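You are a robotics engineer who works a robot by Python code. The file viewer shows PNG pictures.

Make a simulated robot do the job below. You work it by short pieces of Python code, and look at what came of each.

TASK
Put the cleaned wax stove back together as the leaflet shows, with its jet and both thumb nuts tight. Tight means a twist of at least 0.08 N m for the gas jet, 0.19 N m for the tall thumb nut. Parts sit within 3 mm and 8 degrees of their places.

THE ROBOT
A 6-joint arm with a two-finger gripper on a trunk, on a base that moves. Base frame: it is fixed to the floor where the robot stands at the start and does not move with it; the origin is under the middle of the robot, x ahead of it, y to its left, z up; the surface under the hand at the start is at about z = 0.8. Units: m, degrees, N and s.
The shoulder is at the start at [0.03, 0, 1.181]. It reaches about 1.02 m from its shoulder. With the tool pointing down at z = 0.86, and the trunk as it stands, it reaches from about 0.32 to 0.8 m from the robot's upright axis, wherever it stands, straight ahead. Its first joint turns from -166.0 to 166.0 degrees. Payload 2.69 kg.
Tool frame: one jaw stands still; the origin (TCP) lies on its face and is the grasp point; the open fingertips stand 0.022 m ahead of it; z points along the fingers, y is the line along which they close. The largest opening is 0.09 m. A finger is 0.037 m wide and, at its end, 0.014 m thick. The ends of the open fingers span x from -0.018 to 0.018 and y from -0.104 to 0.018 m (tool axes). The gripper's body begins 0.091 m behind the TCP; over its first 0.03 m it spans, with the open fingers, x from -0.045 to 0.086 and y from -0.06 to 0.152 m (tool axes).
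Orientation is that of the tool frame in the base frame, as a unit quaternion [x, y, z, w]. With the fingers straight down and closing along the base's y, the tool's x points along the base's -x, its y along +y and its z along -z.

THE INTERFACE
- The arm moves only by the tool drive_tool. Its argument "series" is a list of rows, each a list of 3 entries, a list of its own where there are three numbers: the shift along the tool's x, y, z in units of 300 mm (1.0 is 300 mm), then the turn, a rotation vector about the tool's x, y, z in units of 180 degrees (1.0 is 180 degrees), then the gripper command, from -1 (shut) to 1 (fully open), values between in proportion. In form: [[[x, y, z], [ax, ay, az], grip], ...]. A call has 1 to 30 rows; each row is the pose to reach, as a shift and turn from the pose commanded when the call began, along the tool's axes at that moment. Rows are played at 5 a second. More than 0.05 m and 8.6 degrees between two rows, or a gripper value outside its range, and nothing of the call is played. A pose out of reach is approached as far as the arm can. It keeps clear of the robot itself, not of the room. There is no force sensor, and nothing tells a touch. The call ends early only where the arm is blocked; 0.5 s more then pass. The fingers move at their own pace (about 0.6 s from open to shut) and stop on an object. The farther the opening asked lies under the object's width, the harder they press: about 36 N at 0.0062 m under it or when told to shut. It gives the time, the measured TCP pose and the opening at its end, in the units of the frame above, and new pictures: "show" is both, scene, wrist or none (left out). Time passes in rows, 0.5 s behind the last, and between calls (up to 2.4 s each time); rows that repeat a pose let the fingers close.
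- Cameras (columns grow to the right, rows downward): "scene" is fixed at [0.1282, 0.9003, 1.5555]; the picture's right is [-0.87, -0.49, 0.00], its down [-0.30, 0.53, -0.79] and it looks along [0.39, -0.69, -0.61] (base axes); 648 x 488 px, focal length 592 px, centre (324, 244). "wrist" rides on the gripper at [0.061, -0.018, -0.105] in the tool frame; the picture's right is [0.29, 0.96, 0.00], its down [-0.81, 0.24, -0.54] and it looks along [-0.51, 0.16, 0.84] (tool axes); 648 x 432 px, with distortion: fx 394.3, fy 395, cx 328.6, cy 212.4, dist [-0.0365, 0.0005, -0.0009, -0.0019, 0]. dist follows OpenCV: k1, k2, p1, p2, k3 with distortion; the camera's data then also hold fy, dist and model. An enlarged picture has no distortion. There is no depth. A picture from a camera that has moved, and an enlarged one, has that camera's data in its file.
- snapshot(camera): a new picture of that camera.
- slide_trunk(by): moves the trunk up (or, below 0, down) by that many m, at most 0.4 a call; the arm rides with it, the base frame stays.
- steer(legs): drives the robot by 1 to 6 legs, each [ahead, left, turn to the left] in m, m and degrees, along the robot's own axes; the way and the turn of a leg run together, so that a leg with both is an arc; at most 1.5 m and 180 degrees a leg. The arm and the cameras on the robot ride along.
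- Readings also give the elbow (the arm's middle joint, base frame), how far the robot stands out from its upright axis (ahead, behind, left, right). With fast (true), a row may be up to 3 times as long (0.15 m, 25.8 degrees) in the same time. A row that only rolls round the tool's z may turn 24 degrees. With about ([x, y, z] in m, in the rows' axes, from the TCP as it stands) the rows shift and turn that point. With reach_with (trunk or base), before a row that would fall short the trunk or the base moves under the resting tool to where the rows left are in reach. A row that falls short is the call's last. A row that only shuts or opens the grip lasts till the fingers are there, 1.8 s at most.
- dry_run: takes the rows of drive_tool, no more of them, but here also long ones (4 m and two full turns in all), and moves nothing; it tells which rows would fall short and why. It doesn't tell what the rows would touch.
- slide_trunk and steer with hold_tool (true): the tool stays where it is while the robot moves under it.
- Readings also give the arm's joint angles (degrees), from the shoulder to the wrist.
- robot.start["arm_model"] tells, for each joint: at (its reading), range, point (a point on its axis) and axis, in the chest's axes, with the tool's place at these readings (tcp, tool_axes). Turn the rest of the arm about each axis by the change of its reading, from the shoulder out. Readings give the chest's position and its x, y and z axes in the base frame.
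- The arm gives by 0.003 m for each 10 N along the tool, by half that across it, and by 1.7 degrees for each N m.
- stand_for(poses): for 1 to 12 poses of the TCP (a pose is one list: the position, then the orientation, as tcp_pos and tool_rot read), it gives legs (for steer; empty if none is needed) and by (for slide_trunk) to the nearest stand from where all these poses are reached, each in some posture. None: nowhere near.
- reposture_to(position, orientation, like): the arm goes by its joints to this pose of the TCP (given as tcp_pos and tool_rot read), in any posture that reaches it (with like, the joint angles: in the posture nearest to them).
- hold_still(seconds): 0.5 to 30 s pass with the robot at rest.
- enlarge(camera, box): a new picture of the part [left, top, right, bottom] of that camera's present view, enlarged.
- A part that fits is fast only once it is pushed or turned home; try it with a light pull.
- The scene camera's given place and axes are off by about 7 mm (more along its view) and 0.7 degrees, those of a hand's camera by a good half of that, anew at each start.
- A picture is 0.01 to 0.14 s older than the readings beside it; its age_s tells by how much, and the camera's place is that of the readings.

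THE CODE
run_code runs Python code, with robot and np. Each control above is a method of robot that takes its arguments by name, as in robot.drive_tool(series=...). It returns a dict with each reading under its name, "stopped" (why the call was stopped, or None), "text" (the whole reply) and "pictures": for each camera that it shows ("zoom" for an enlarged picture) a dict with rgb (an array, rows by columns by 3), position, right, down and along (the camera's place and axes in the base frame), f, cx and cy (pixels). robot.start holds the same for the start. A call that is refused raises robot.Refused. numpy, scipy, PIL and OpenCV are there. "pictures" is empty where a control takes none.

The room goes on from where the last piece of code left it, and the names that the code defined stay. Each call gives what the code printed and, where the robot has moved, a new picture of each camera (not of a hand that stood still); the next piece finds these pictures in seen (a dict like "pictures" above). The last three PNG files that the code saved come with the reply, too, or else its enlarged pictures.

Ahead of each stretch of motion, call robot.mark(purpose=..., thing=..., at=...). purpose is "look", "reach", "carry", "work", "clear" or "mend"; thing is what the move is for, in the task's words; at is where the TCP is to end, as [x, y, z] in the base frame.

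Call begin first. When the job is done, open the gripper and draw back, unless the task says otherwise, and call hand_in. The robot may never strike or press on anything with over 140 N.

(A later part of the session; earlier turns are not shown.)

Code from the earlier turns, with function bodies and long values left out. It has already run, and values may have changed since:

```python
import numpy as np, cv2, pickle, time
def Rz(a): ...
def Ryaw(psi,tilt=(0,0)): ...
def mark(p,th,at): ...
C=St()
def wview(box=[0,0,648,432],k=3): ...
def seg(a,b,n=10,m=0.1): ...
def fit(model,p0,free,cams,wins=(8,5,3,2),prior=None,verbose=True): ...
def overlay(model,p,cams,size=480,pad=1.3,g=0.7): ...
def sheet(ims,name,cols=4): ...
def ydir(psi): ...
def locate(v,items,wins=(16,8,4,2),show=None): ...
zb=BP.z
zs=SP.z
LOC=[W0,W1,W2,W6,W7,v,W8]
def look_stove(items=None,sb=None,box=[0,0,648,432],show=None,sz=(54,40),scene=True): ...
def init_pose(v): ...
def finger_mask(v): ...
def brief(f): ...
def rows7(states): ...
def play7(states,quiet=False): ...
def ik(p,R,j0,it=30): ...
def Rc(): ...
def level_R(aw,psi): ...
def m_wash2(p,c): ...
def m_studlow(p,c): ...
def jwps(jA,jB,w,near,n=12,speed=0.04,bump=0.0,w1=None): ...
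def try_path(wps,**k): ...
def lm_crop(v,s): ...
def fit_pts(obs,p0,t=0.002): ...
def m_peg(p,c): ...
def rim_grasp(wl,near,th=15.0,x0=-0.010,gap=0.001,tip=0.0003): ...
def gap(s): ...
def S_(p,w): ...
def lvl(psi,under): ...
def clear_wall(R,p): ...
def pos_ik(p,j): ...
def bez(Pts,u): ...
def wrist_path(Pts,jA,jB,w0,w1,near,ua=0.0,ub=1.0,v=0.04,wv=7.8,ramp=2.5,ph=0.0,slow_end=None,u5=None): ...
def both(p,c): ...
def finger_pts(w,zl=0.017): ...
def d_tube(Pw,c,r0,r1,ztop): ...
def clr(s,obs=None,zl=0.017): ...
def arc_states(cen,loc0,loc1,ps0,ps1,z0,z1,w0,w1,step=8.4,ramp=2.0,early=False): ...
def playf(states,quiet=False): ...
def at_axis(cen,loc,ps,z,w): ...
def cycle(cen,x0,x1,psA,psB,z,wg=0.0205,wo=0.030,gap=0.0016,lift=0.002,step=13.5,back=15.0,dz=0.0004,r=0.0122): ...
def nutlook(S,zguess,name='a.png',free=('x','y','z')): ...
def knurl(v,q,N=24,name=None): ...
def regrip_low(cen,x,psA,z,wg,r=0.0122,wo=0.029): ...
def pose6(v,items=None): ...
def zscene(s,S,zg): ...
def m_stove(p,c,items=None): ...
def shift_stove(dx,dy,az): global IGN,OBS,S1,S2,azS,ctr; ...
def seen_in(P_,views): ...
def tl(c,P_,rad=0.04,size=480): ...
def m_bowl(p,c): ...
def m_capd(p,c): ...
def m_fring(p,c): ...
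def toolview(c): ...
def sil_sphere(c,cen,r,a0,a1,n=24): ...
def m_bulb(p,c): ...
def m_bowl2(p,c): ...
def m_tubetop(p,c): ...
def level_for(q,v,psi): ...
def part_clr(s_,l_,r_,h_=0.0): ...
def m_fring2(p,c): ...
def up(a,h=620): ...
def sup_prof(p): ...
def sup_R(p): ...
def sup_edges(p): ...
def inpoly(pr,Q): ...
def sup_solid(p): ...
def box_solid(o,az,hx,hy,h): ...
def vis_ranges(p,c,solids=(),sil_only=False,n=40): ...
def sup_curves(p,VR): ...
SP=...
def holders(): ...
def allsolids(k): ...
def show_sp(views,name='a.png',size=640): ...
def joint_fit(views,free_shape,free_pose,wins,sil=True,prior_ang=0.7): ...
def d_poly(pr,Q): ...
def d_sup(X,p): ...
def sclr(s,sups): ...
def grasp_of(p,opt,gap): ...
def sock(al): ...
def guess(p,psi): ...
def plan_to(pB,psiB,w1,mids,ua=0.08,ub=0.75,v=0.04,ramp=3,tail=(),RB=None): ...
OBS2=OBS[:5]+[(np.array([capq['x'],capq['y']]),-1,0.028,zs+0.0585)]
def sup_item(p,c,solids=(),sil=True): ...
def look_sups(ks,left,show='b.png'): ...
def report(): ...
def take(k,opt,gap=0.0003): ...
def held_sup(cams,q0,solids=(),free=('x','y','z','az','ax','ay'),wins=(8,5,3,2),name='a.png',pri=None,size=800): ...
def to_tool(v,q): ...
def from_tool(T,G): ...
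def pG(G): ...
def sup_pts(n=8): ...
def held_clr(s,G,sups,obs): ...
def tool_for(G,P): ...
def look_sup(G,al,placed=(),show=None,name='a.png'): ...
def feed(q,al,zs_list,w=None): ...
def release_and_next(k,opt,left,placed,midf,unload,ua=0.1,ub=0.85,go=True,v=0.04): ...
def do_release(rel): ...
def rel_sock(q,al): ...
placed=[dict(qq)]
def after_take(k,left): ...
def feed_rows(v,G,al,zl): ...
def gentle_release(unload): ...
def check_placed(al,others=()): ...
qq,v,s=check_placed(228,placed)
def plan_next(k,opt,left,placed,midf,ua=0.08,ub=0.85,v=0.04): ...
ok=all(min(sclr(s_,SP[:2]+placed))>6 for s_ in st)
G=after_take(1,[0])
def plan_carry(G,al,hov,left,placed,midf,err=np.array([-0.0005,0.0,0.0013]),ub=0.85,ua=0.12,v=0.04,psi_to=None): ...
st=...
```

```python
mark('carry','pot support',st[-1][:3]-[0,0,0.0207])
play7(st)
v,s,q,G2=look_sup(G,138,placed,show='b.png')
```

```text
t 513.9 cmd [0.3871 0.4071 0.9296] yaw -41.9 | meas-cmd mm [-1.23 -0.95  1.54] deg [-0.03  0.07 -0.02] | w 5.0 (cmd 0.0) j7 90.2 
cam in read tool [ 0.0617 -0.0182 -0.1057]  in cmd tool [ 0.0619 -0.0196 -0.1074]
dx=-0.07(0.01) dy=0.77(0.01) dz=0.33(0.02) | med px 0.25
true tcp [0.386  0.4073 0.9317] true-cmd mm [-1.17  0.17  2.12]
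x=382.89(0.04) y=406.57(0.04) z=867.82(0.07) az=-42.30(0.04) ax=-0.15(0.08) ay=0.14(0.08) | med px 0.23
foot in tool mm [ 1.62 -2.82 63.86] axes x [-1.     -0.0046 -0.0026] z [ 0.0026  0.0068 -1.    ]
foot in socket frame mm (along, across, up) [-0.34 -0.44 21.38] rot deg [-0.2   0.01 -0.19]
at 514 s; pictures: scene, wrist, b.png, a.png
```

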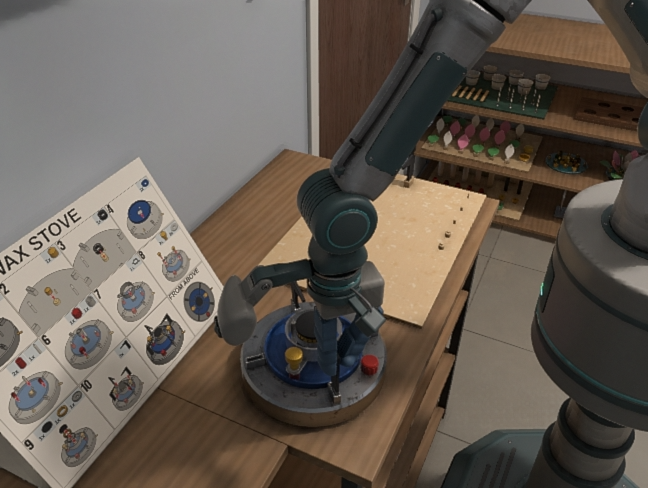

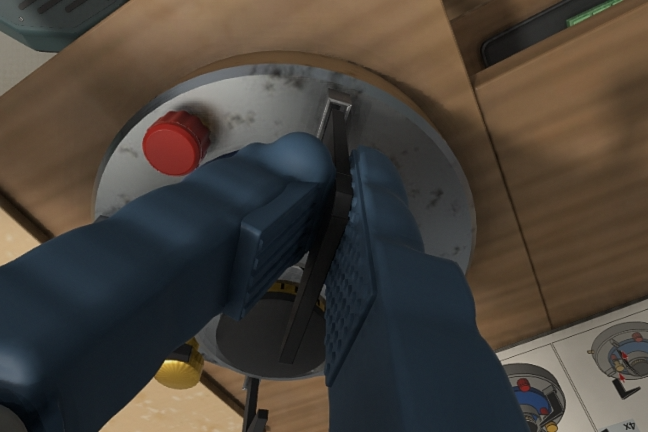

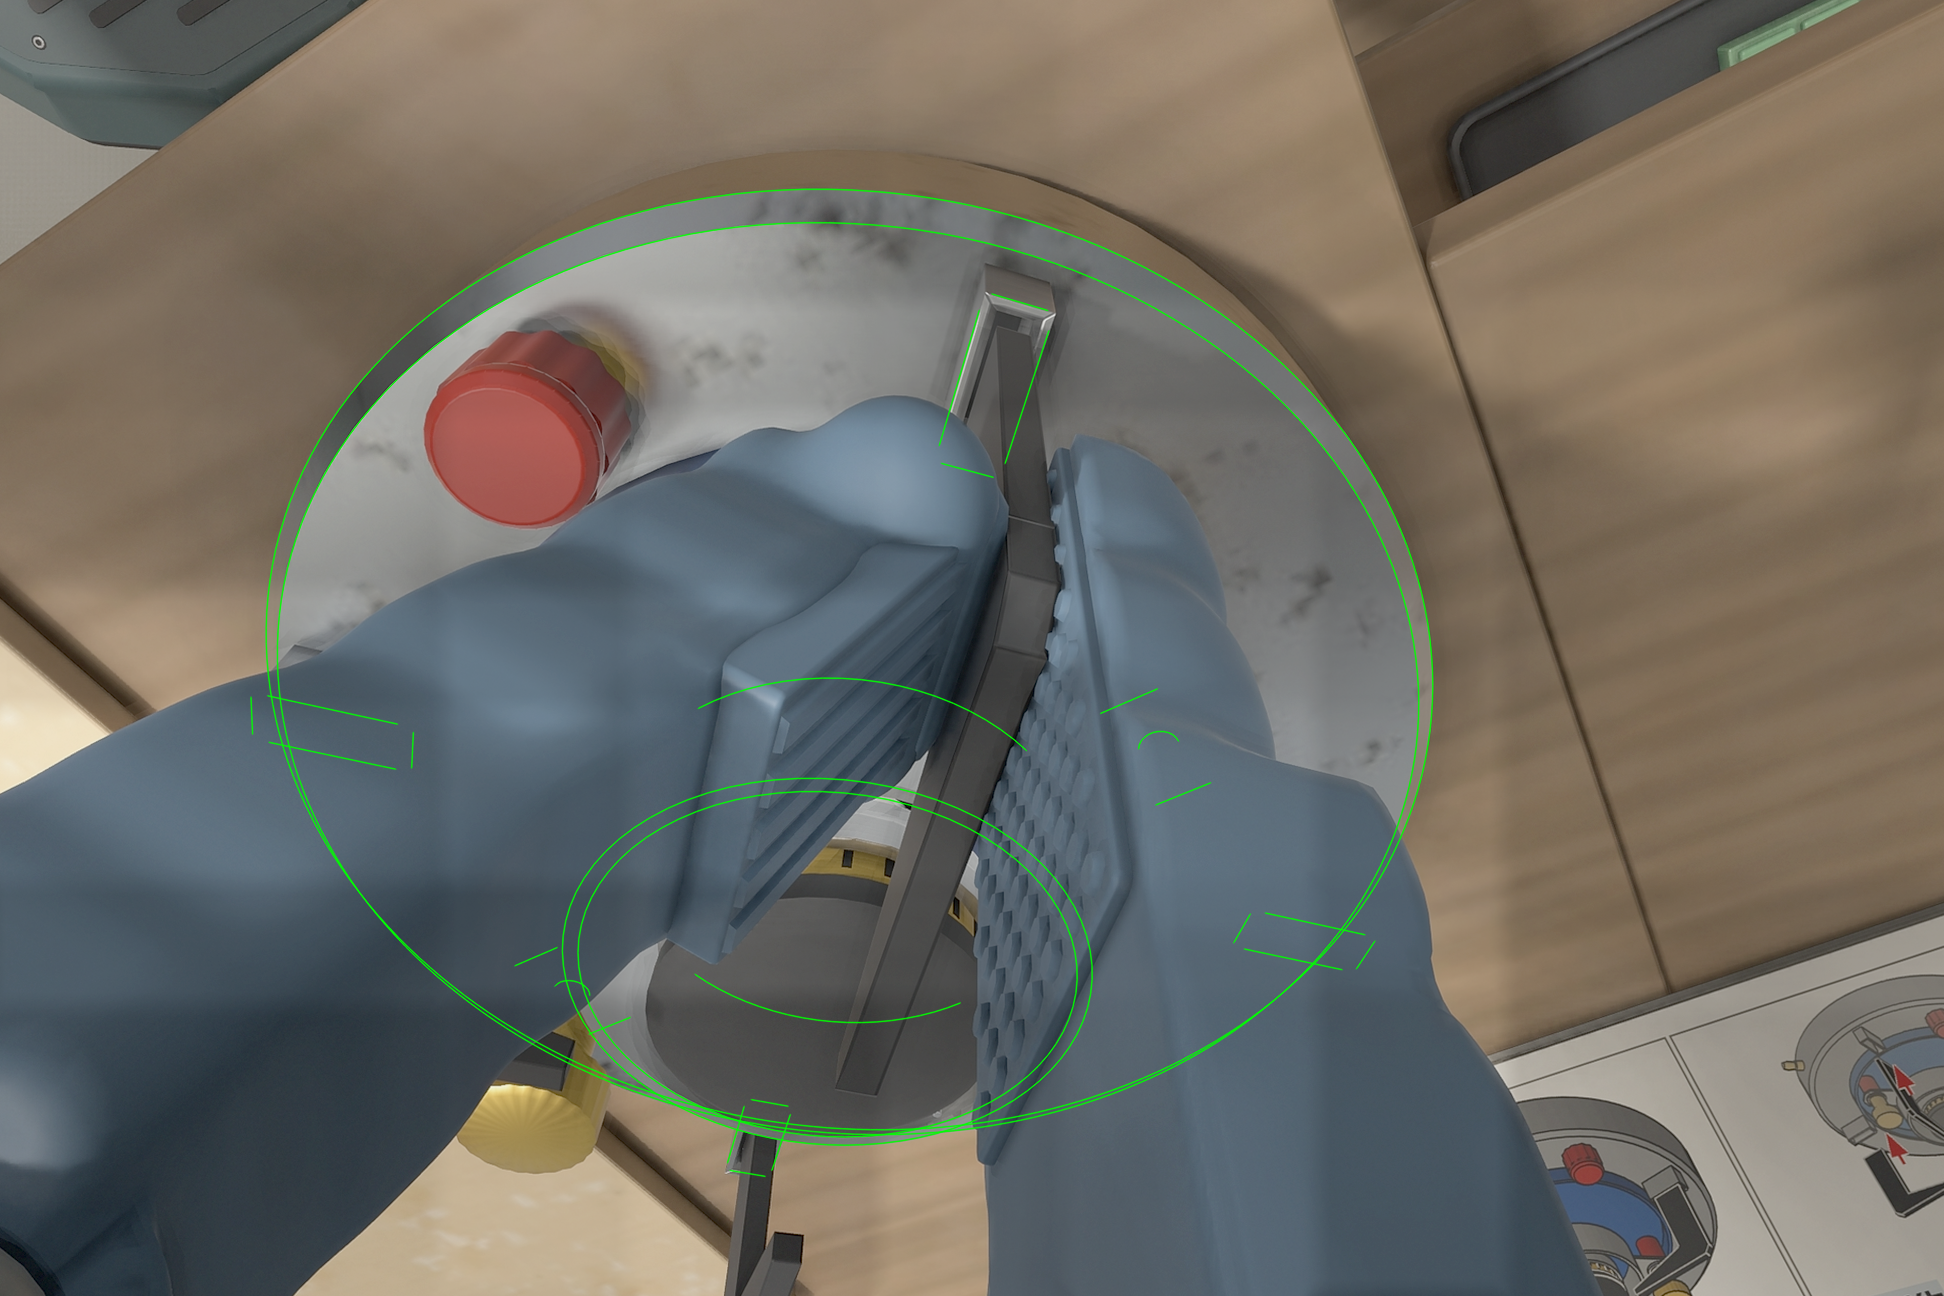

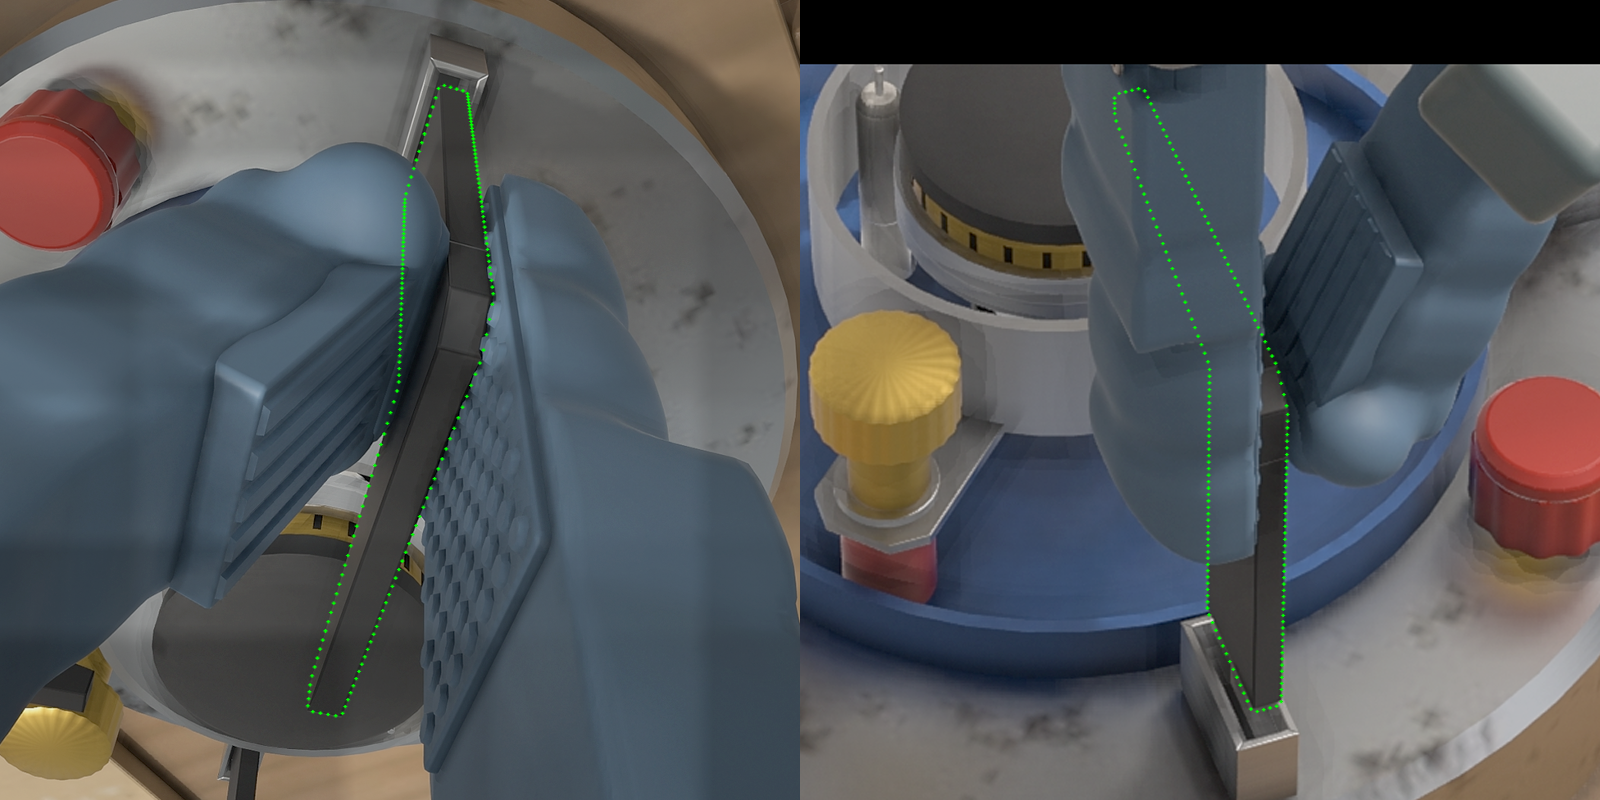

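```python
def insert(al,v,G2,others):
    play7(feed_rows(v,G2,al,[0.0185,0.0145,0.0100]))
    v,s,q,G2=look_sup(G2,al,others,name=None)
    if q['z']-zs>0.0125: print('NOT IN'); return v,s,q,G2
    rows=feed_rows(v,G2,al,[0.006,0.0015,-0.001,-0.0025])
    mark('work','pot support',rows[-1][:3]); play7(rows)
    return look_sup(G2,al,others)
v,s,q,G2=insert(138,v,G2,placed)
```

```text
t 515.0 cmd [0.3875 0.4071 0.9182] yaw -41.7 | meas-cmd mm [-1.32  0.51  1.91] deg [-0.21  0.11 -0.21] | w 5.0 (cmd 0.0) j7 90.5 
cam in read tool [ 0.061  -0.0189 -0.105 ]  in cmd tool [ 0.0625 -0.0187 -0.1069]
dx=0.10(0.01) dy=0.15(0.01) dz=-0.08(0.02) | med px 0.27
true tcp [0.3866 0.4074 0.9199] true-cmd mm [-0.95  0.33  1.71]
x=383.85(0.07) y=406.61(0.07) z=855.76(0.08) az=-42.27(0.05) ax=-0.12(0.11) ay=0.03(0.11) | med px 0.21
foot in tool mm [ 1.38 -2.91 64.11] axes x [-1.     -0.0053 -0.0028] z [ 0.0028  0.0096 -0.9999]
foot in socket frame mm (along, across, up) [0.34 0.24 9.33] rot deg [-0.11 -0.06 -0.16]
t 516.0 cmd [0.3871 0.407  0.9064] yaw -41.6 | meas-cmd mm [-0.27  0.99  4.44] deg [-0.15  0.31  0.09] | w 5.0 (cmd 0.0) j7 89.7 
cam in read tool [ 0.0615 -0.0198 -0.105 ]  in cmd tool [ 0.0621 -0.0187 -0.1097]
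dx=0.55(0.01) dy=0.15(0.01) dz=-0.03(0.02) | med px 0.27
true tcp [0.3868 0.4075 0.9108] true-cmd mm [-0.27  0.5   4.46]
x=383.69(0.09) y=406.75(0.08) z=846.81(0.09) az=-41.83(0.05) ax=-0.17(0.13) ay=0.18(0.13) | med px 0.20
foot in tool mm [ 1.49 -3.01 64.  ] axes x [-1.     -0.0047 -0.0048] z [ 0.0047  0.0101 -0.9999]
foot in socket frame mm (along, across, up) [0.13 0.23 0.37] rot deg [-0.24  0.02  0.28]
at 516 s; pictures: scene, wrist, a.png
```

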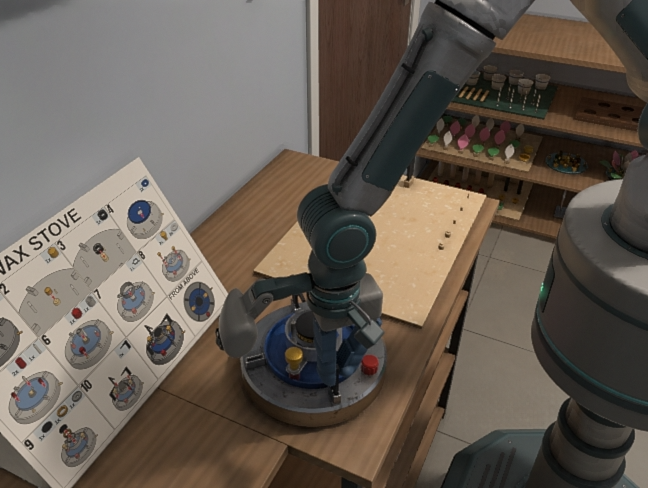

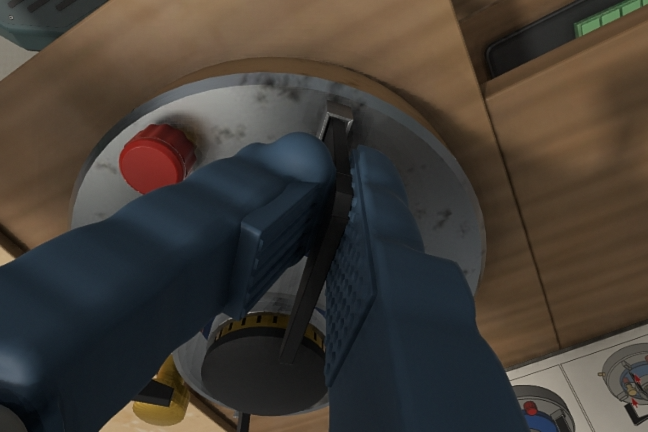

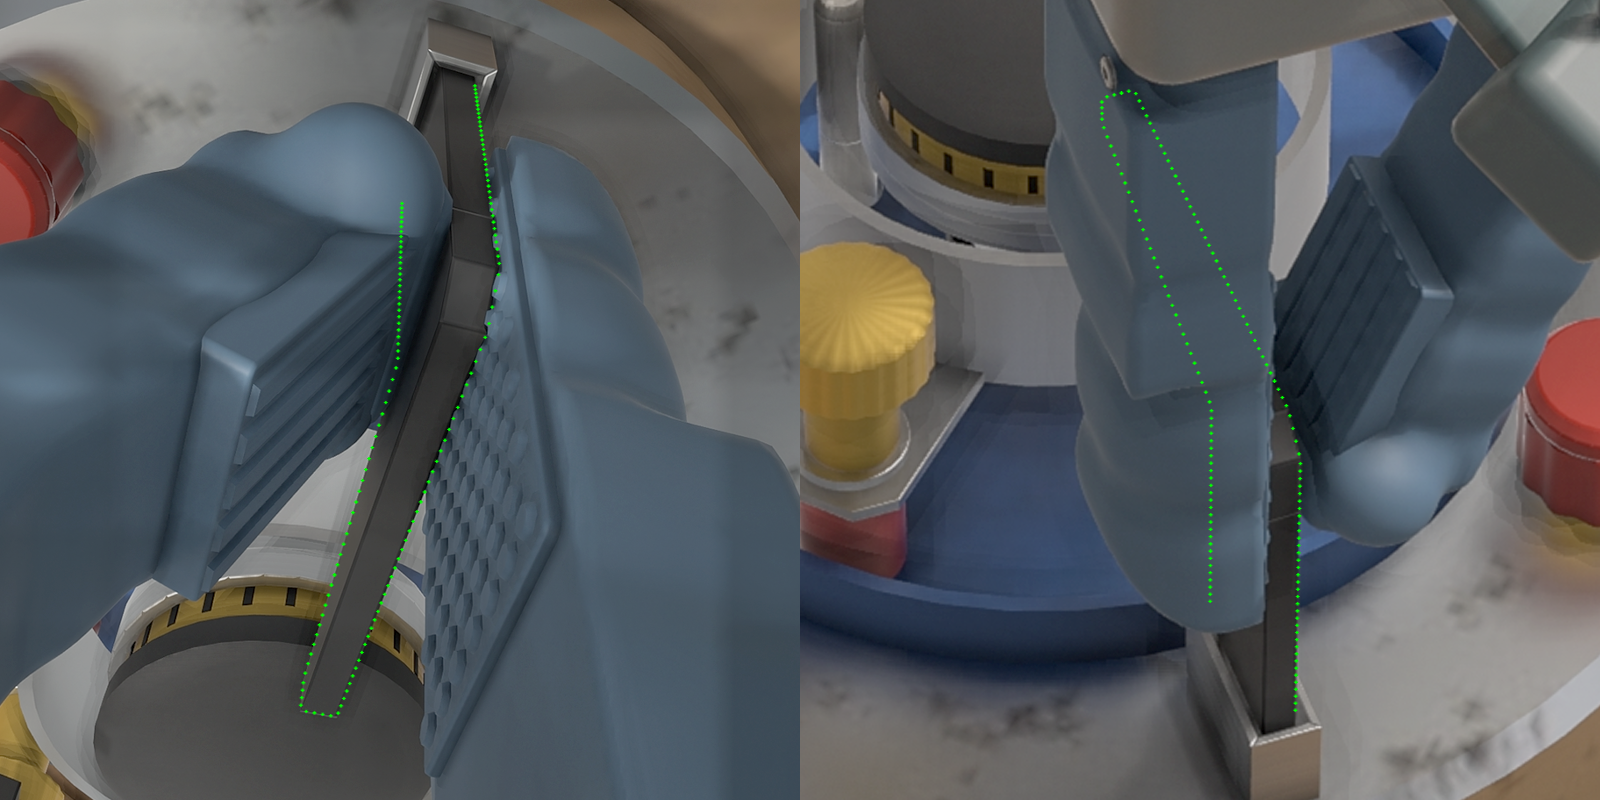

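```python
gentle_release(0.0023)
qq,v,s=check_placed(138,placed)
placed.append(dict(qq))
st=plan_next(0,'B',SP[:1],placed,lambda a,b:[a+[0.0,-0.005,0.04],a+[0.03,-0.16,0.04],b+[-0.015,0.09,0.055],b+[0,0,0.035]])
```

```text
t 518.3 cmd [0.3897 0.41   0.9507] yaw -41.6 | meas-cmd mm [-1.92  1.2   0.54] deg [-0.1  -0.2   0.09] | w 16.4 (cmd 16.0) j7 90.5 
cam in read tool [ 0.0614 -0.0189 -0.1073]  in cmd tool [ 0.0641 -0.0195 -0.1076]
dx=0.91(0.01) dy=-0.07(0.01) dz=0.06(0.03) | med px 0.26
true tcp [0.3885 0.4109 0.9525] true-cmd mm [-1.21  0.85  1.81]
x=383.70(0.07) y=406.65(0.06) z=846.52(0.08) az=-42.01(0.03) ax=-0.01(0.07) ay=0.06(0.09) | med px 0.23
foot [0.21 0.17 0.08] middle [0.24 0.23 0.07] tip [0.25 0.32 0.05] rot [-0.05  0.03  0.09]
[  0.3905   0.4049   0.9597 -41.9869   0.016    0.9787  -0.5518] fingers [15.6, 26.3] [46. 53.]
[  0.3952   0.3816   0.97   -43.072    0.016    0.8255  -0.4755] fingers [26.1, 43.1] [48. 56.]
[  0.4031   0.3447   0.976  -44.6832   0.016    0.1934   0.0982] fingers [36.2, 39.9] [49. 62.]
[  0.4114   0.3075   0.9787 -46.7645   0.016   -0.412    0.8204] fingers [34.3, 39.7] [55. 70.]
[  0.4198   0.2702   0.9798 -49.2136   0.016   -0.8761   1.5826] fingers [35.8, 41.4] [58. 76.]
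[  0.4284   0.2329   0.9801 -51.972    0.016   -1.1632   2.3252] fingers [50.0, 53.9] [64. 88.]
[  0.437    0.1956   0.9796 -54.9844   0.016   -1.266    2.9969] fingers [77.0, 82.0] [ 79. 103.]
[  0.4457   0.1584   0.9786 -58.1877   0.016   -1.1979   3.55  ] fingers [110.1, 114.2] [105. 126.]
[  0.4544   0.1211   0.9772 -61.5104   0.016   -0.9887   3.9415] fingers [145.0, 148.0] [137. 154.]
[  0.4632   0.0839   0.9754 -64.8745   0.016   -0.6828   4.1383] fingers [181.1, 182.7] [171. 185.]
[  0.4719   0.0468   0.9732 -68.2003   0.016   -0.3333   4.1209] fingers [214.1, 218.0] [207. 217.]
[  0.4807   0.0096   0.9706 -71.4122   0.016    0.004    3.8853] fingers [185.6, 184.3] [244. 251.]
[  0.4894  -0.0275   0.9676 -74.4438   0.016    0.2777   3.4436] fingers [148.8, 149.5] [281. 285.]
[  0.4981  -0.0646   0.964  -77.2407   0.016    0.4455   2.8211] fingers [112.8, 115.7] [318. 321.]
[  0.5067  -0.1017   0.9598 -79.762    0.016    0.4788   2.0548] fingers [78.6, 84.3] [356. 356.]
[  0.5152  -0.1386   0.9546 -81.9777   0.016    0.3656   1.1929] fingers [50.0, 59.3] [393. 392.]
[  0.5235  -0.1753   0.9477 -83.8661   0.016    0.1176   0.3072] fingers [37.6, 47.4] [430. 428.]
[  0.5314  -0.2112   0.9373 -85.571    0.016   -0.1873  -0.4301] fingers [27.2, 35.3] [467. 463.]
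[  0.5354  -0.2309   0.9239 -87.2736   0.016   -0.1854  -0.4041] fingers [15.0, 22.2] [487. 482.]
[  0.5359  -0.2336   0.9153 -87.4996   0.016   -0.      -0.    ] fingers [8.1, 15.4] [489. 484.]
[-48.  40.   0. 104.   1.  36.  89.] [ 25.  45.   0. 100.   0.  35.  63.] 20 every row is in reach
at 518 s; pictures: scene, wrist, a.png
```

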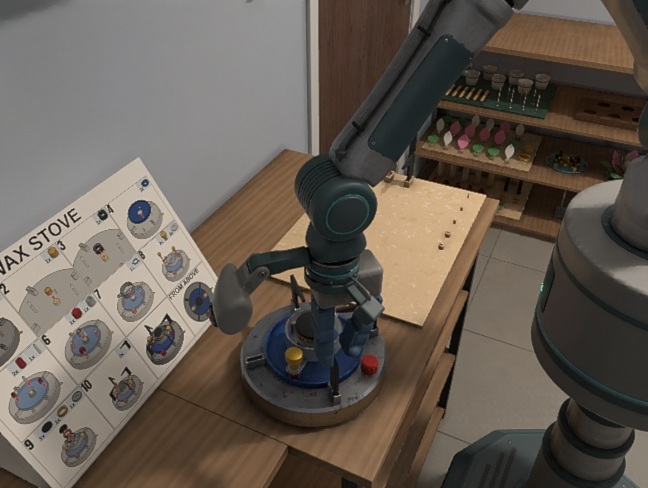

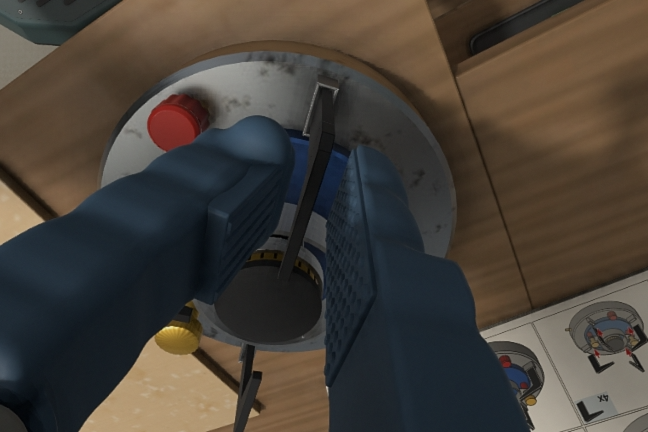

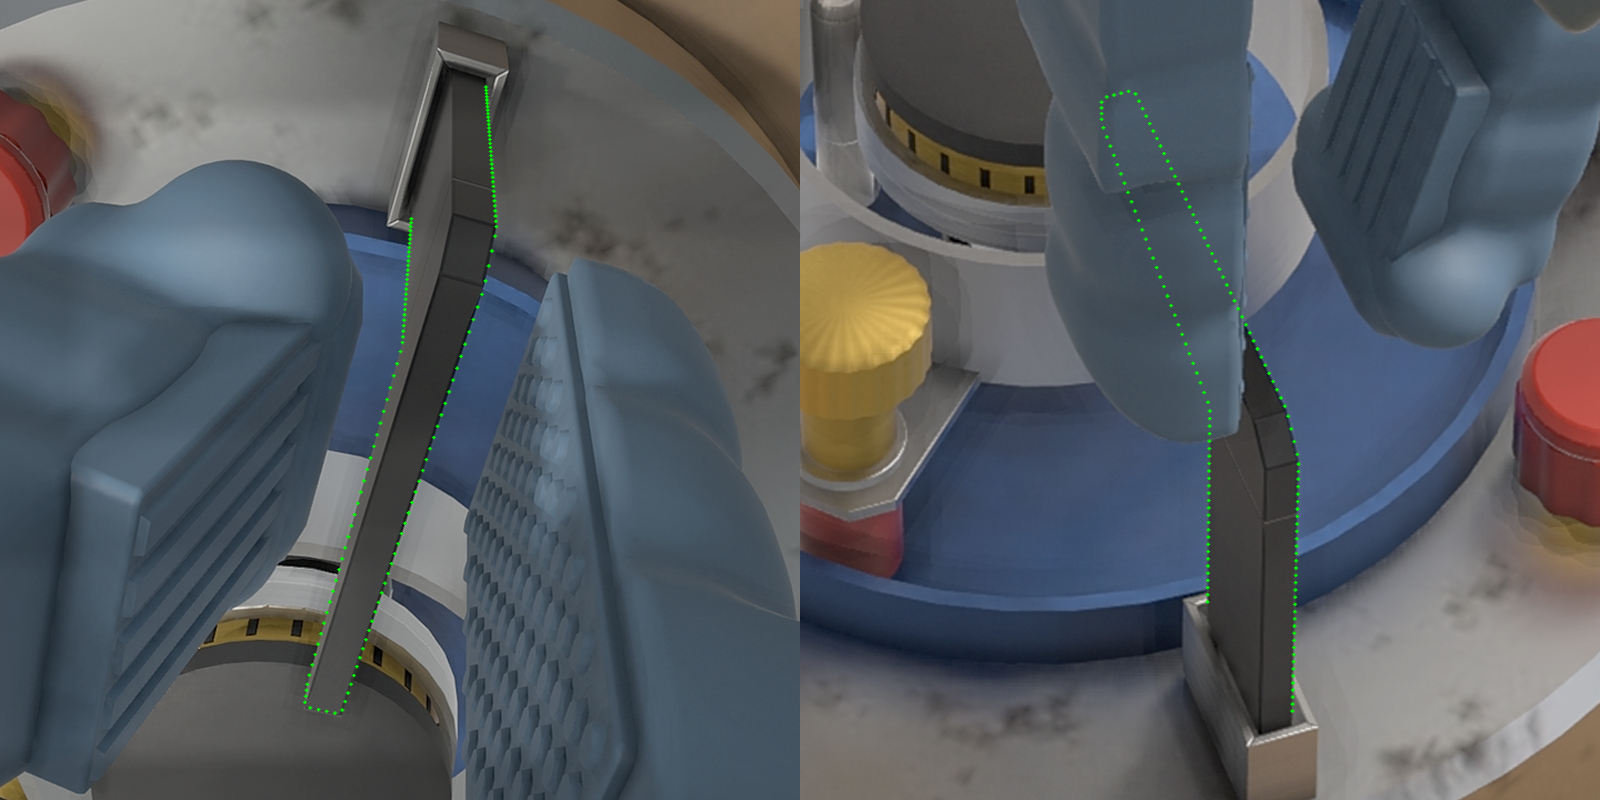

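```python
mark('reach','pot support',grasp_of(SP[0],'B',0.0003)[0])
play7(st)
v=look_sups([0],[0])
```

```text
t 522.7 cmd [ 0.5359 -0.2336  0.9153] yaw -87.5 | meas-cmd mm [-1.89 -2.52  1.65] deg [0.08 0.24 0.09] | w 16.4 (cmd 16.0) j7 62.5 
cam in read tool [ 0.0621 -0.0183 -0.1061]  in cmd tool [ 0.0595 -0.0199 -0.1079]
dx=-0.70(0.02) dy=0.15(0.04) dz=1.20(0.19) | med px 0.42
true tcp [ 0.5334 -0.2355  0.9187] true-cmd mm [-2.49 -1.94  3.49]
at 523 s; pictures: scene, wrist, b.png
```

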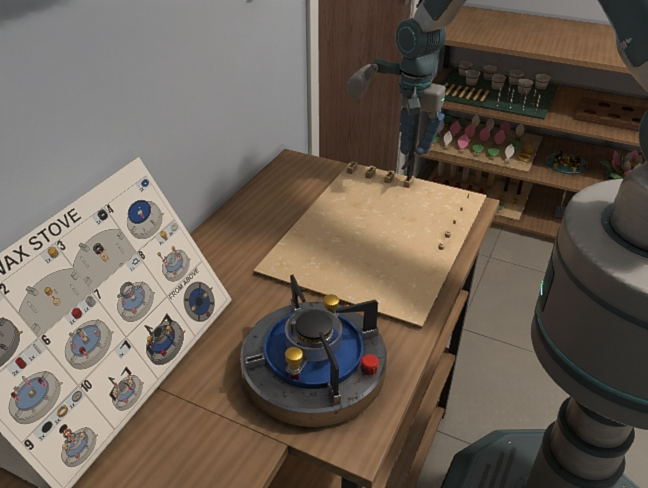

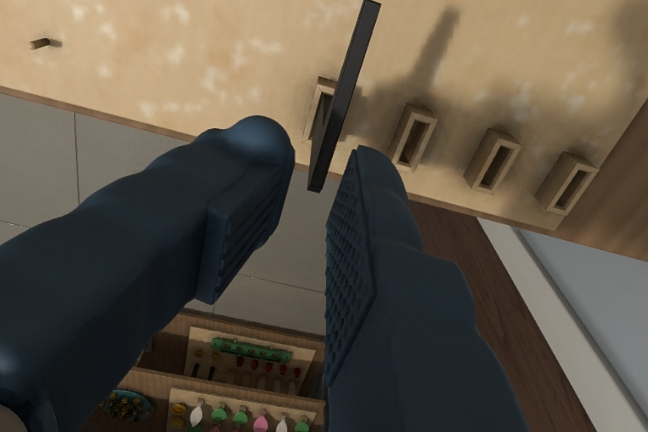

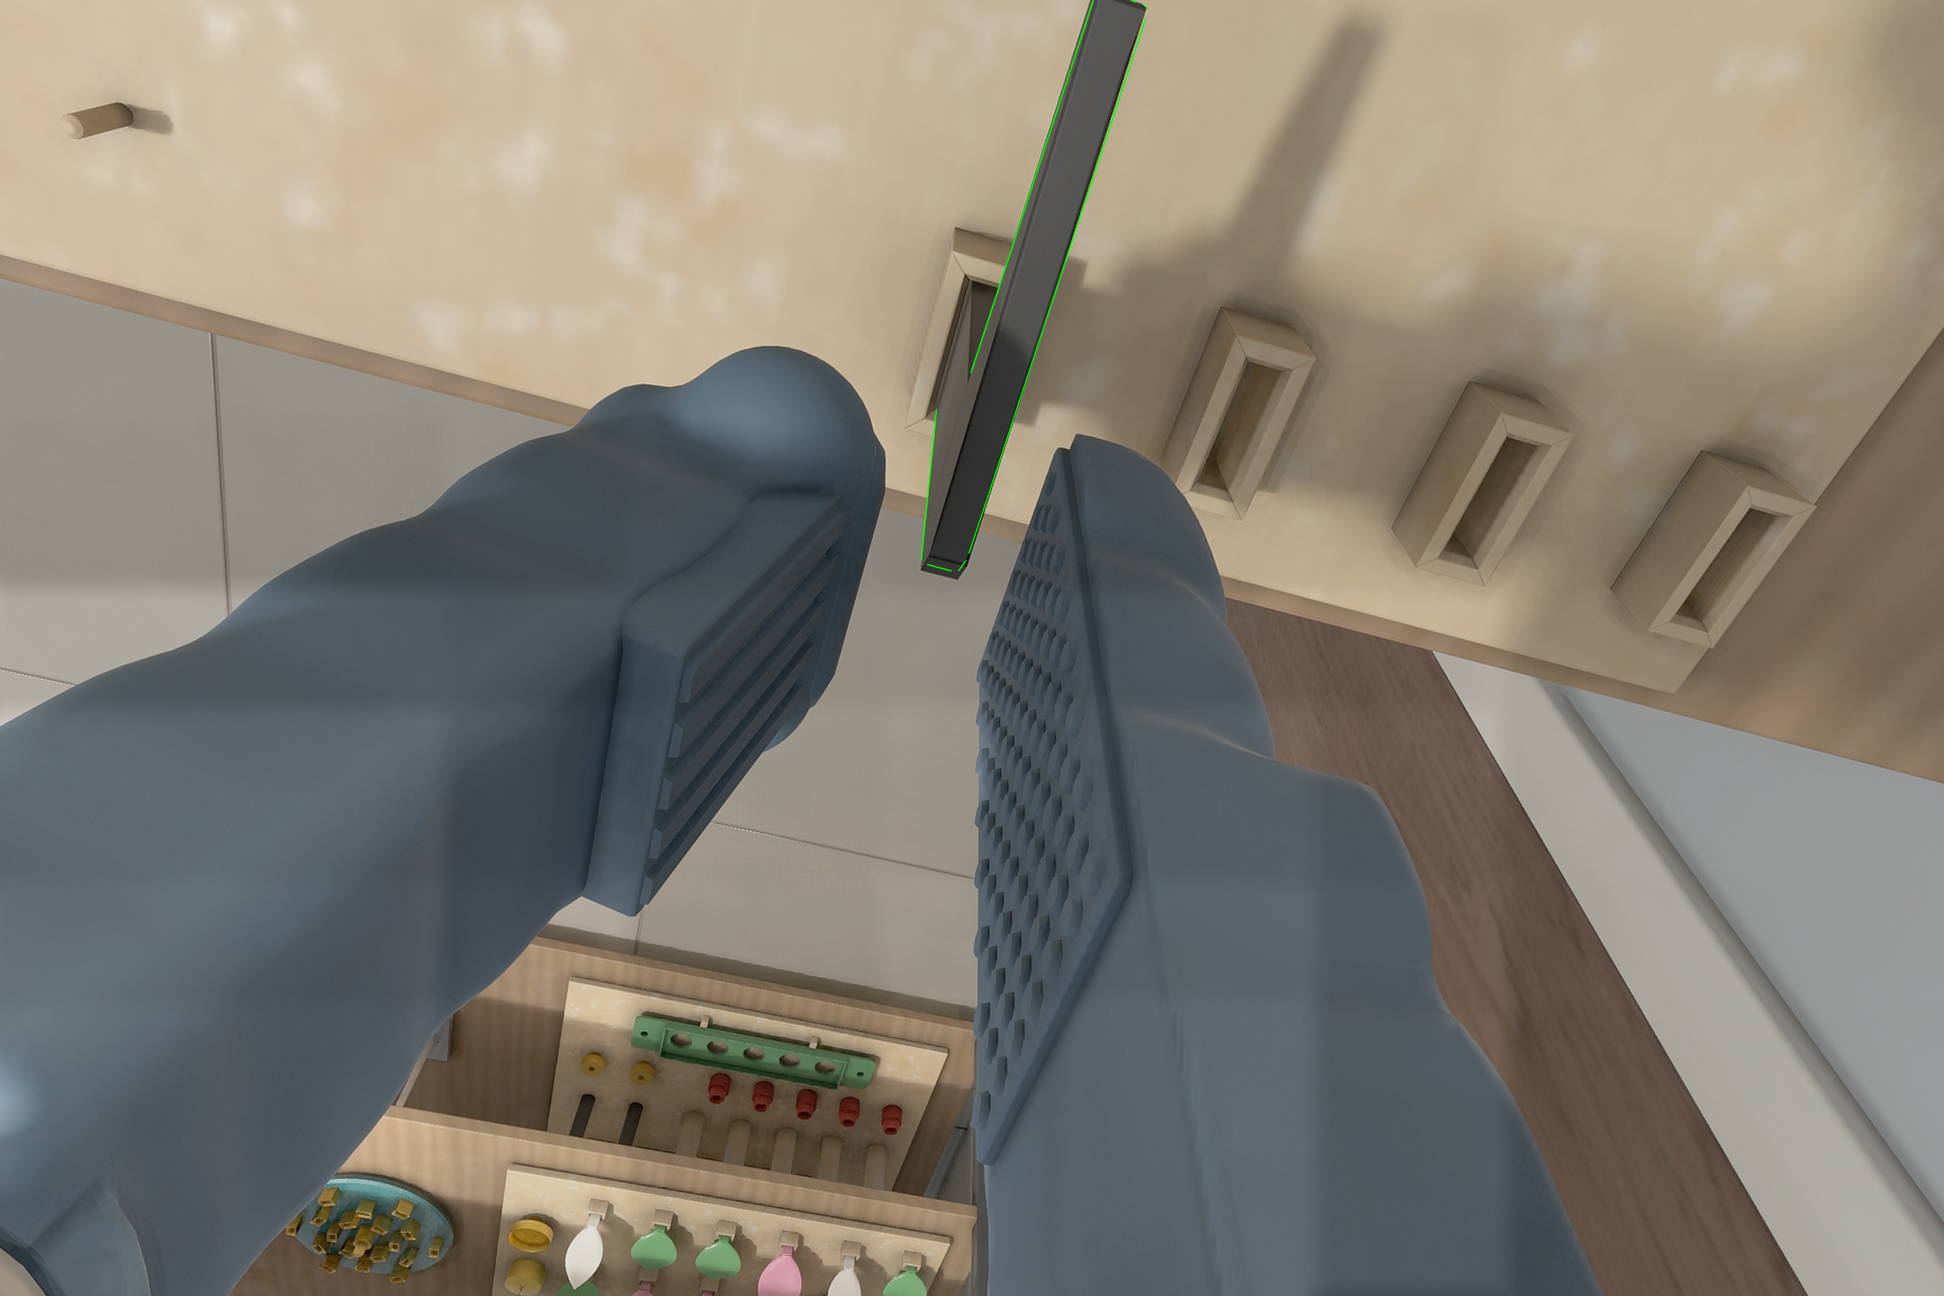

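```python
def m_hold(p,c):
    out=[]; R=Rz(p['az'])
    for k in p['ks']:
        o=np.array([p['x'],p['y'],p['z']+p['h']])+R@[0,-k*p['d'],0]
        cs=[o+R@[a,b,0] for a,b in[(-p['l'],-p['w']),(p['l'],-p['w']),(p['l'],p['w']),(-p['l'],p['w'])]]
        out+=[seg(cs[i],cs[(i+1)%4],12 if i%2==0 else 6) for i in range(4)]
    return out
Vh=[V for V in LOC[-12:] if abs(V.T[0][0]-0.568)<0.002 and V.T[0][1]<0][-1]
hp=dict(x=SP[0]['x']+0.0001,y=SP[0]['y'],z=zb,h=0.016,az=92.8,d=0.0481,l=0.0155,w=0.007,ks=[2,3])
hp=fit(m_hold,hp,['x','y','l','w'],[Vh],wins=(10,6,3,2))
print(hp)
v=wview([0,0,648,432]); init_pose(v); v.occ=finger_mask(v)
locate(v,[sup_item(SP[0],v,holders()),(m_hold,dict(hp,ks=[1,2,3]))],wins=(16,10,6,3,2),show='b.png'); C.err=v.T[0]-C.p
sheet(overlay(m_hold,hp,[Vh],size=700),'a.png')
```

```text
x=527.46(0.02) y=-236.89(0.02) l=15.51(0.02) w=6.97(0.02) | med px 0.24
{'x': np.float64(0.527457116802928), 'y': np.float64(-0.23688651920157824), 'z': np.float64(0.8124410413124669), 'h': 0.016, 'az': 92.8, 'd': 0.0481, 'l': np.float64(0.015507369563321763), 'w': np.float64(0.006969153784739469), 'ks': [2, 3]}
cam in read tool [ 0.0621 -0.0183 -0.1061]  in cmd tool [ 0.0595 -0.0199 -0.1079]
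dx=-0.68(0.02) dy=0.28(0.03) dz=0.78(0.04) | med px 0.45
true tcp [ 0.5334 -0.2354  0.9183] true-cmd mm [-2.47 -1.8   3.07]
at 523 s; pictures: b.png, a.png
```

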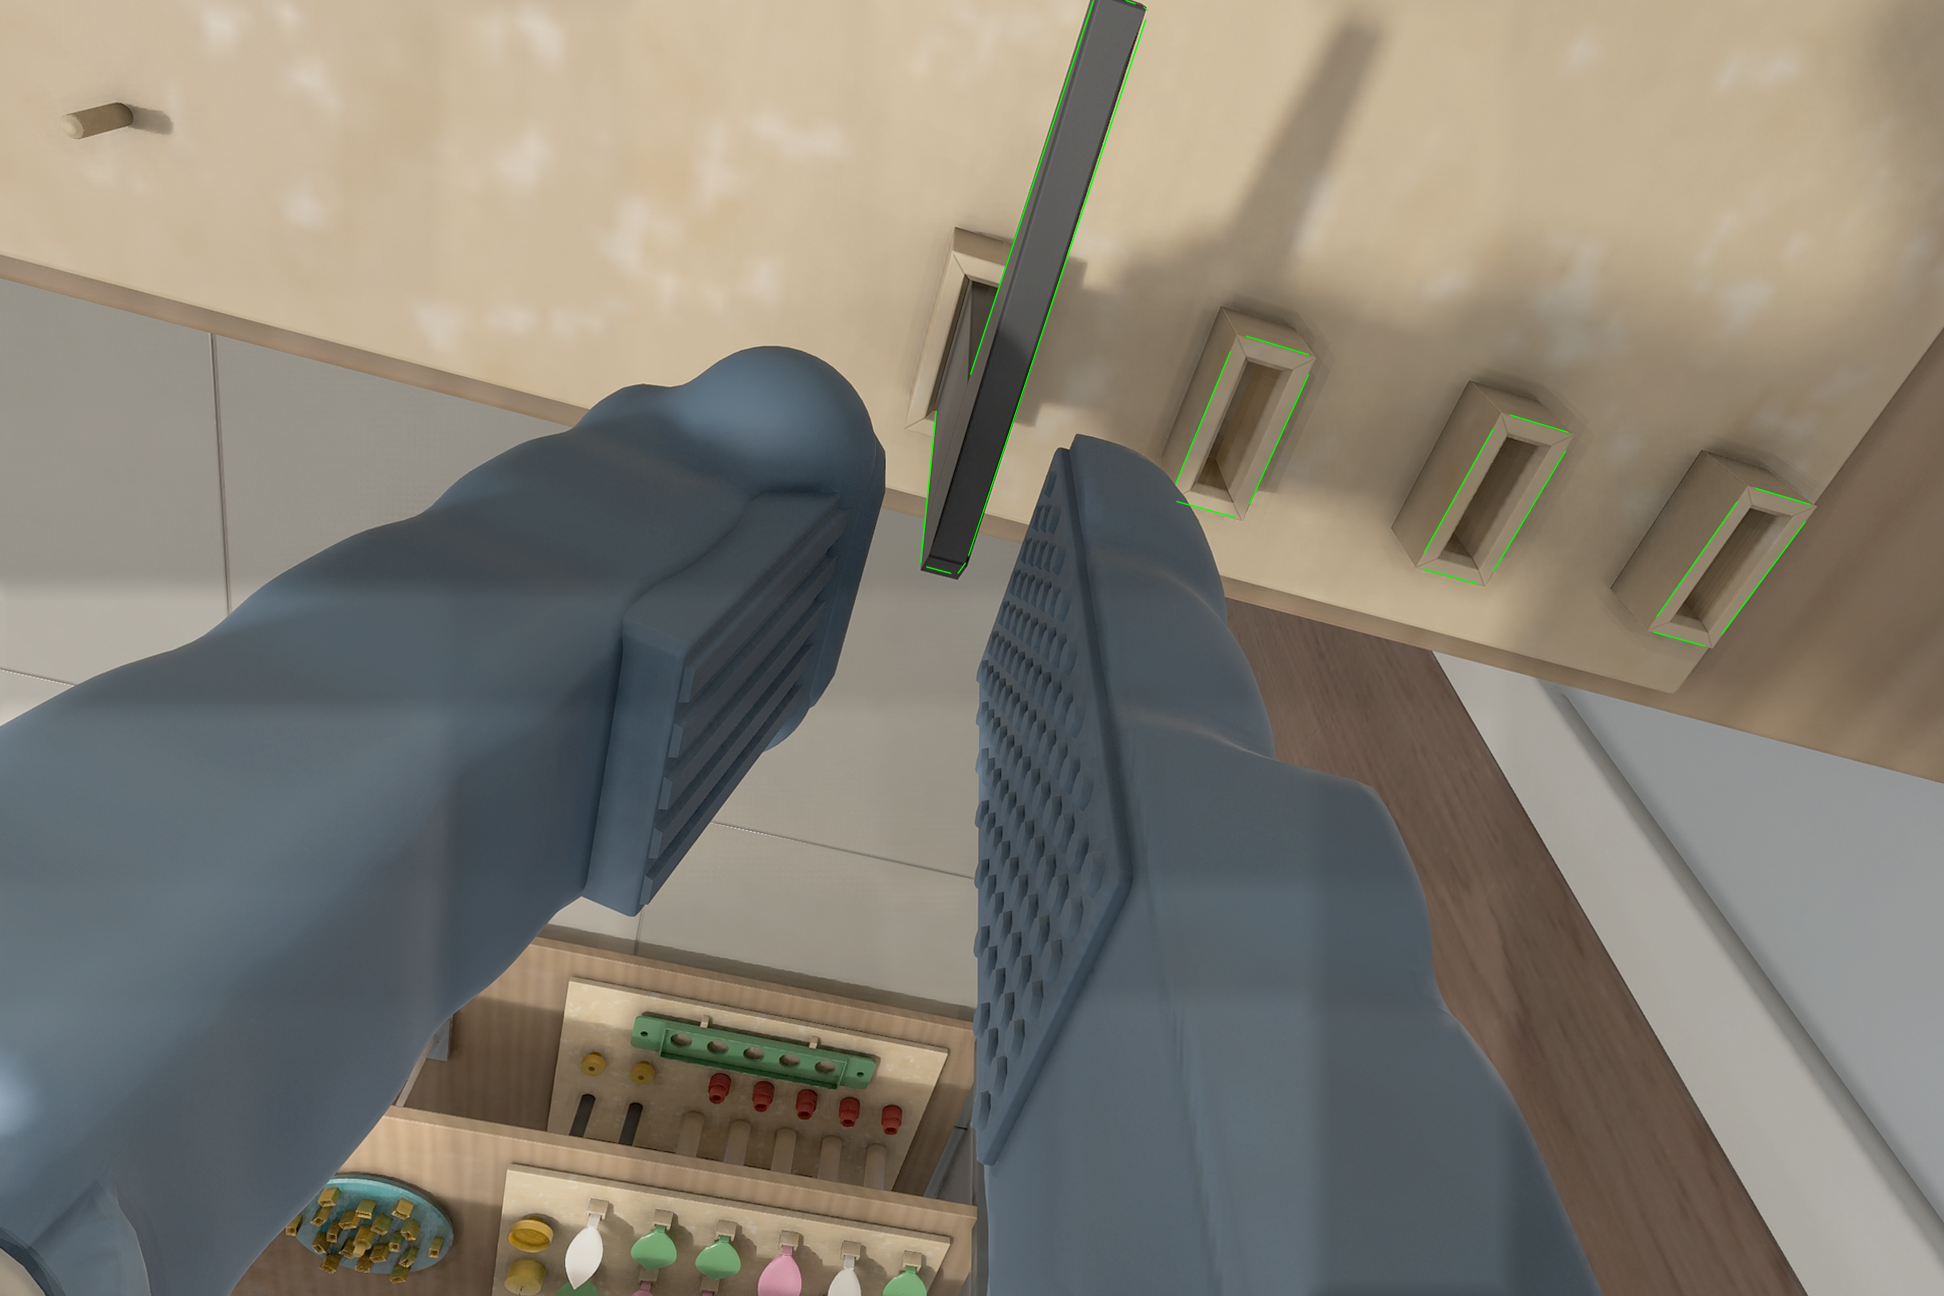

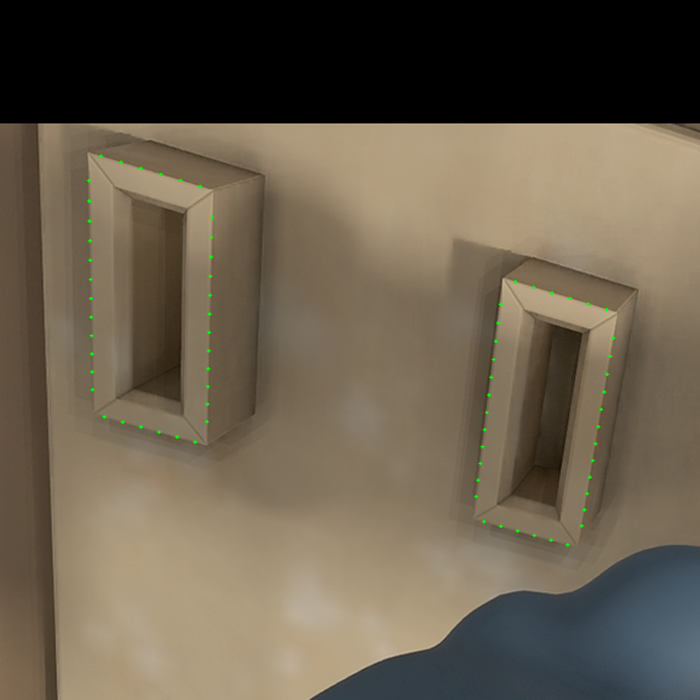

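```python
C.err=np.array([-0.0023,-0.0016,0.0026])
take(0,'B',gap=0.0004)
v=wview([0,0,648,432]); init_pose(v); v.occ=finger_mask(v)
locate(v,[(m_hold,dict(hp,ks=[1,2,3]))],wins=(20,10,6,3,2)); C.err=v.T[0]-C.p
q=held_sup([v],SP[0],holders(),wins=(14,8,5,3,2),pri={'z':(zb+0.0003,0.0003),'ax':(0,0.4),'ay':(0,0.4)}); G=to_tool(v,q); pG(G)
st=plan_carry(G,48,0.005,[],placed,lambda a,b:[a+[0,0,0.09],a+[0.0,0.16,0.12],b+[0.01,-0.20,0.125],b+[0.0,0.0,0.12],b+[0,0,0.06]],ub=0.8,ua=0.1,err=np.array([-0.0006,-0.0003,0.0014]))
```

```text
t 525.1 cmd [ 0.5328 -0.233   0.8745] yaw -87.5 | meas-cmd mm [-1.1  -1.14  1.75] deg [-0.49  0.31  0.1 ] | w 5.4 (cmd 0.0) j7 63.4 
cam in read tool [ 0.0604 -0.0197 -0.1071]  in cmd tool [ 0.0602 -0.0203 -0.1084]
dx=-0.08(0.05) dy=-0.26(0.03) dz=-0.21(0.06) | med px 0.23
true tcp [ 0.5311 -0.2346  0.877 ] true-cmd mm [-1.72 -1.66  2.58]
x=528.02(0.06) y=-236.31(0.13) z=812.99(0.07) az=92.57(0.04) ax=-0.03(0.10) ay=0.62(0.06) | med px 0.42
foot in tool mm [-1.07 -2.81 64.06] axes x [ 1.      0.0011 -0.0075] z [-0.0075  0.0058 -1.    ]
[  0.5328  -0.233    0.8775 -87.5023   0.       0.       0.    ] held [449.6, 450.6, 813.3] fingers [485.8, 483.9] [488. 483.]
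[  0.5328  -0.233    0.8835 -87.5023   0.       0.       0.    ] held [449.8, 450.6, 819.3] fingers [485.9, 484.1] [488. 483.]
[  0.5328  -0.233    0.8915 -87.5023   0.       0.       0.    ] held [450.0, 450.6, 827.3] fingers [486.2, 484.3] [488. 483.]
[  0.5328  -0.233    0.9015 -87.5023   0.       0.       0.    ] held [450.3, 450.7, 837.3] fingers [486.5, 484.6] [488. 483.]
[  0.5328  -0.2323   0.9102 -87.437    0.      -0.2248  -0.4862] held [449.9, 450.2, 846.1] fingers [486.1, 484.3] [488. 483.]
[  0.5328  -0.2249   0.9302 -86.745    0.      -0.666   -1.4832] held [443.2, 443.9, 866.0] fingers [479.4, 477.6] [481. 477.]
[  0.5326  -0.2013   0.9543 -83.5285   0.      -0.9497  -2.361 ] held [421.6, 423.1, 890.0] fingers [455.8, 455.1] [458. 456.]
[  0.5321  -0.1682   0.9725 -76.6376   0.      -0.8452  -2.5455] held [392.4, 394.2, 908.2] fingers [422.6, 424.2] [427. 426.]
[  0.5315  -0.1334   0.9856 -69.2803   0.      -0.6424  -2.489 ] held [362.9, 364.4, 921.2] fingers [388.1, 392.2] [394. 395.]
[  0.5308  -0.0991   0.9954 -61.9116   0.      -0.4346  -2.3582] held [335.1, 336.1, 931.0] fingers [354.7, 361.2] [361. 364.]
[  0.5301  -0.0653   1.0032 -54.5429   0.      -0.2451  -2.2201] held [309.1, 309.5, 938.9] fingers [322.5, 331.3] [329. 335.]
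[  0.5293  -0.0318   1.0096 -47.1737   0.      -0.0762  -2.1044] held [284.8, 284.4, 945.3] fingers [291.5, 302.4] [299. 306.]
[  0.5285   0.0013   1.0149 -39.8039   0.       0.0775  -2.0253] held [262.0, 260.9, 950.6] fingers [261.8, 274.4] [270. 279.]
[  0.5276   0.0343   1.0193 -32.4338   0.       0.2246  -1.9885] held [237.3, 238.9, 955.0] fingers [233.3, 247.4] [242. 252.]
[  0.5266   0.0672   1.023  -25.0637   0.       0.3745  -1.9948] held [206.7, 213.6, 958.6] fingers [205.9, 221.3] [215. 227.]
[  0.5257   0.1001   1.0259 -17.6939   0.       0.536   -2.0419] held [176.4, 185.0, 961.5] fingers [179.9, 195.9] [190. 203.]
[  0.5246   0.1331   1.028  -10.3248   0.       0.7169  -2.1249] held [146.6, 157.5, 963.7] fingers [155.1, 171.3] [167. 180.]
[ 0.5235  0.1663  1.0294 -2.9563  0.      0.9231 -2.2368] held [117.2, 131.5, 965.0] fingers [131.6, 146.9] [147. 159.]
[ 0.5224  0.1996  1.0299  4.4113  0.      1.1576 -2.3679] held [87.5, 108.0, 965.5] fingers [109.8, 123.3] [129. 141.]
[ 0.5212  0.2331  1.0294 11.7785  0.      1.4195 -2.506 ] held [60.0, 89.0, 965.0] fingers [92.5, 102.9] [116. 126.]
[ 0.52    0.2668  1.0276 19.1456  0.      1.7019 -2.6338] held [42.3, 77.0, 963.1] fingers [83.9, 89.8] [109. 115.]
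[ 0.5187  0.3005  1.024  26.5137  0.      1.988  -2.7262] held [37.4, 71.0, 959.5] fingers [78.8, 84.0] [103. 109.]
[ 0.5174  0.3341  1.0178 33.8841  0.      2.2417 -2.7406] held [39.0, 58.8, 953.3] fingers [73.9, 77.8] [92. 99.]
[ 0.516   0.3674  1.0071 41.2561  0.      2.3791 -2.587 ] held [51.8, 50.0, 942.6] fingers [72.5, 74.3] [82. 88.]
[ 0.5146  0.3983  0.9864 46.811   0.      2.2277 -2.1317] held [73.1, 41.6, 922.0] fingers [77.1, 74.1] [70. 73.]
[ 0.514   0.4124  0.9574 47.839   0.      1.5189 -1.2034] held [60.1, 40.7, 893.1] fingers [76.1, 71.5] [47. 52.]
[ 0.5139  0.4141  0.9374 47.9585  0.      0.8153 -0.3627] held [50.9, 39.7, 873.2] fingers [73.8, 68.6] [34. 38.]
[ 0.5139  0.4142  0.9298 47.9603  0.      0.5415 -0.0379] held [48.4, 32.9, 865.7] fingers [73.5, 68.0] [30. 33.]
[ 25.  47.   0. 101.   0.  33.  63.] [-40.  52.   0.  83.   1.  45.  -8.] 28 every row is in reach
at 525 s; pictures: scene, wrist, a.png
```

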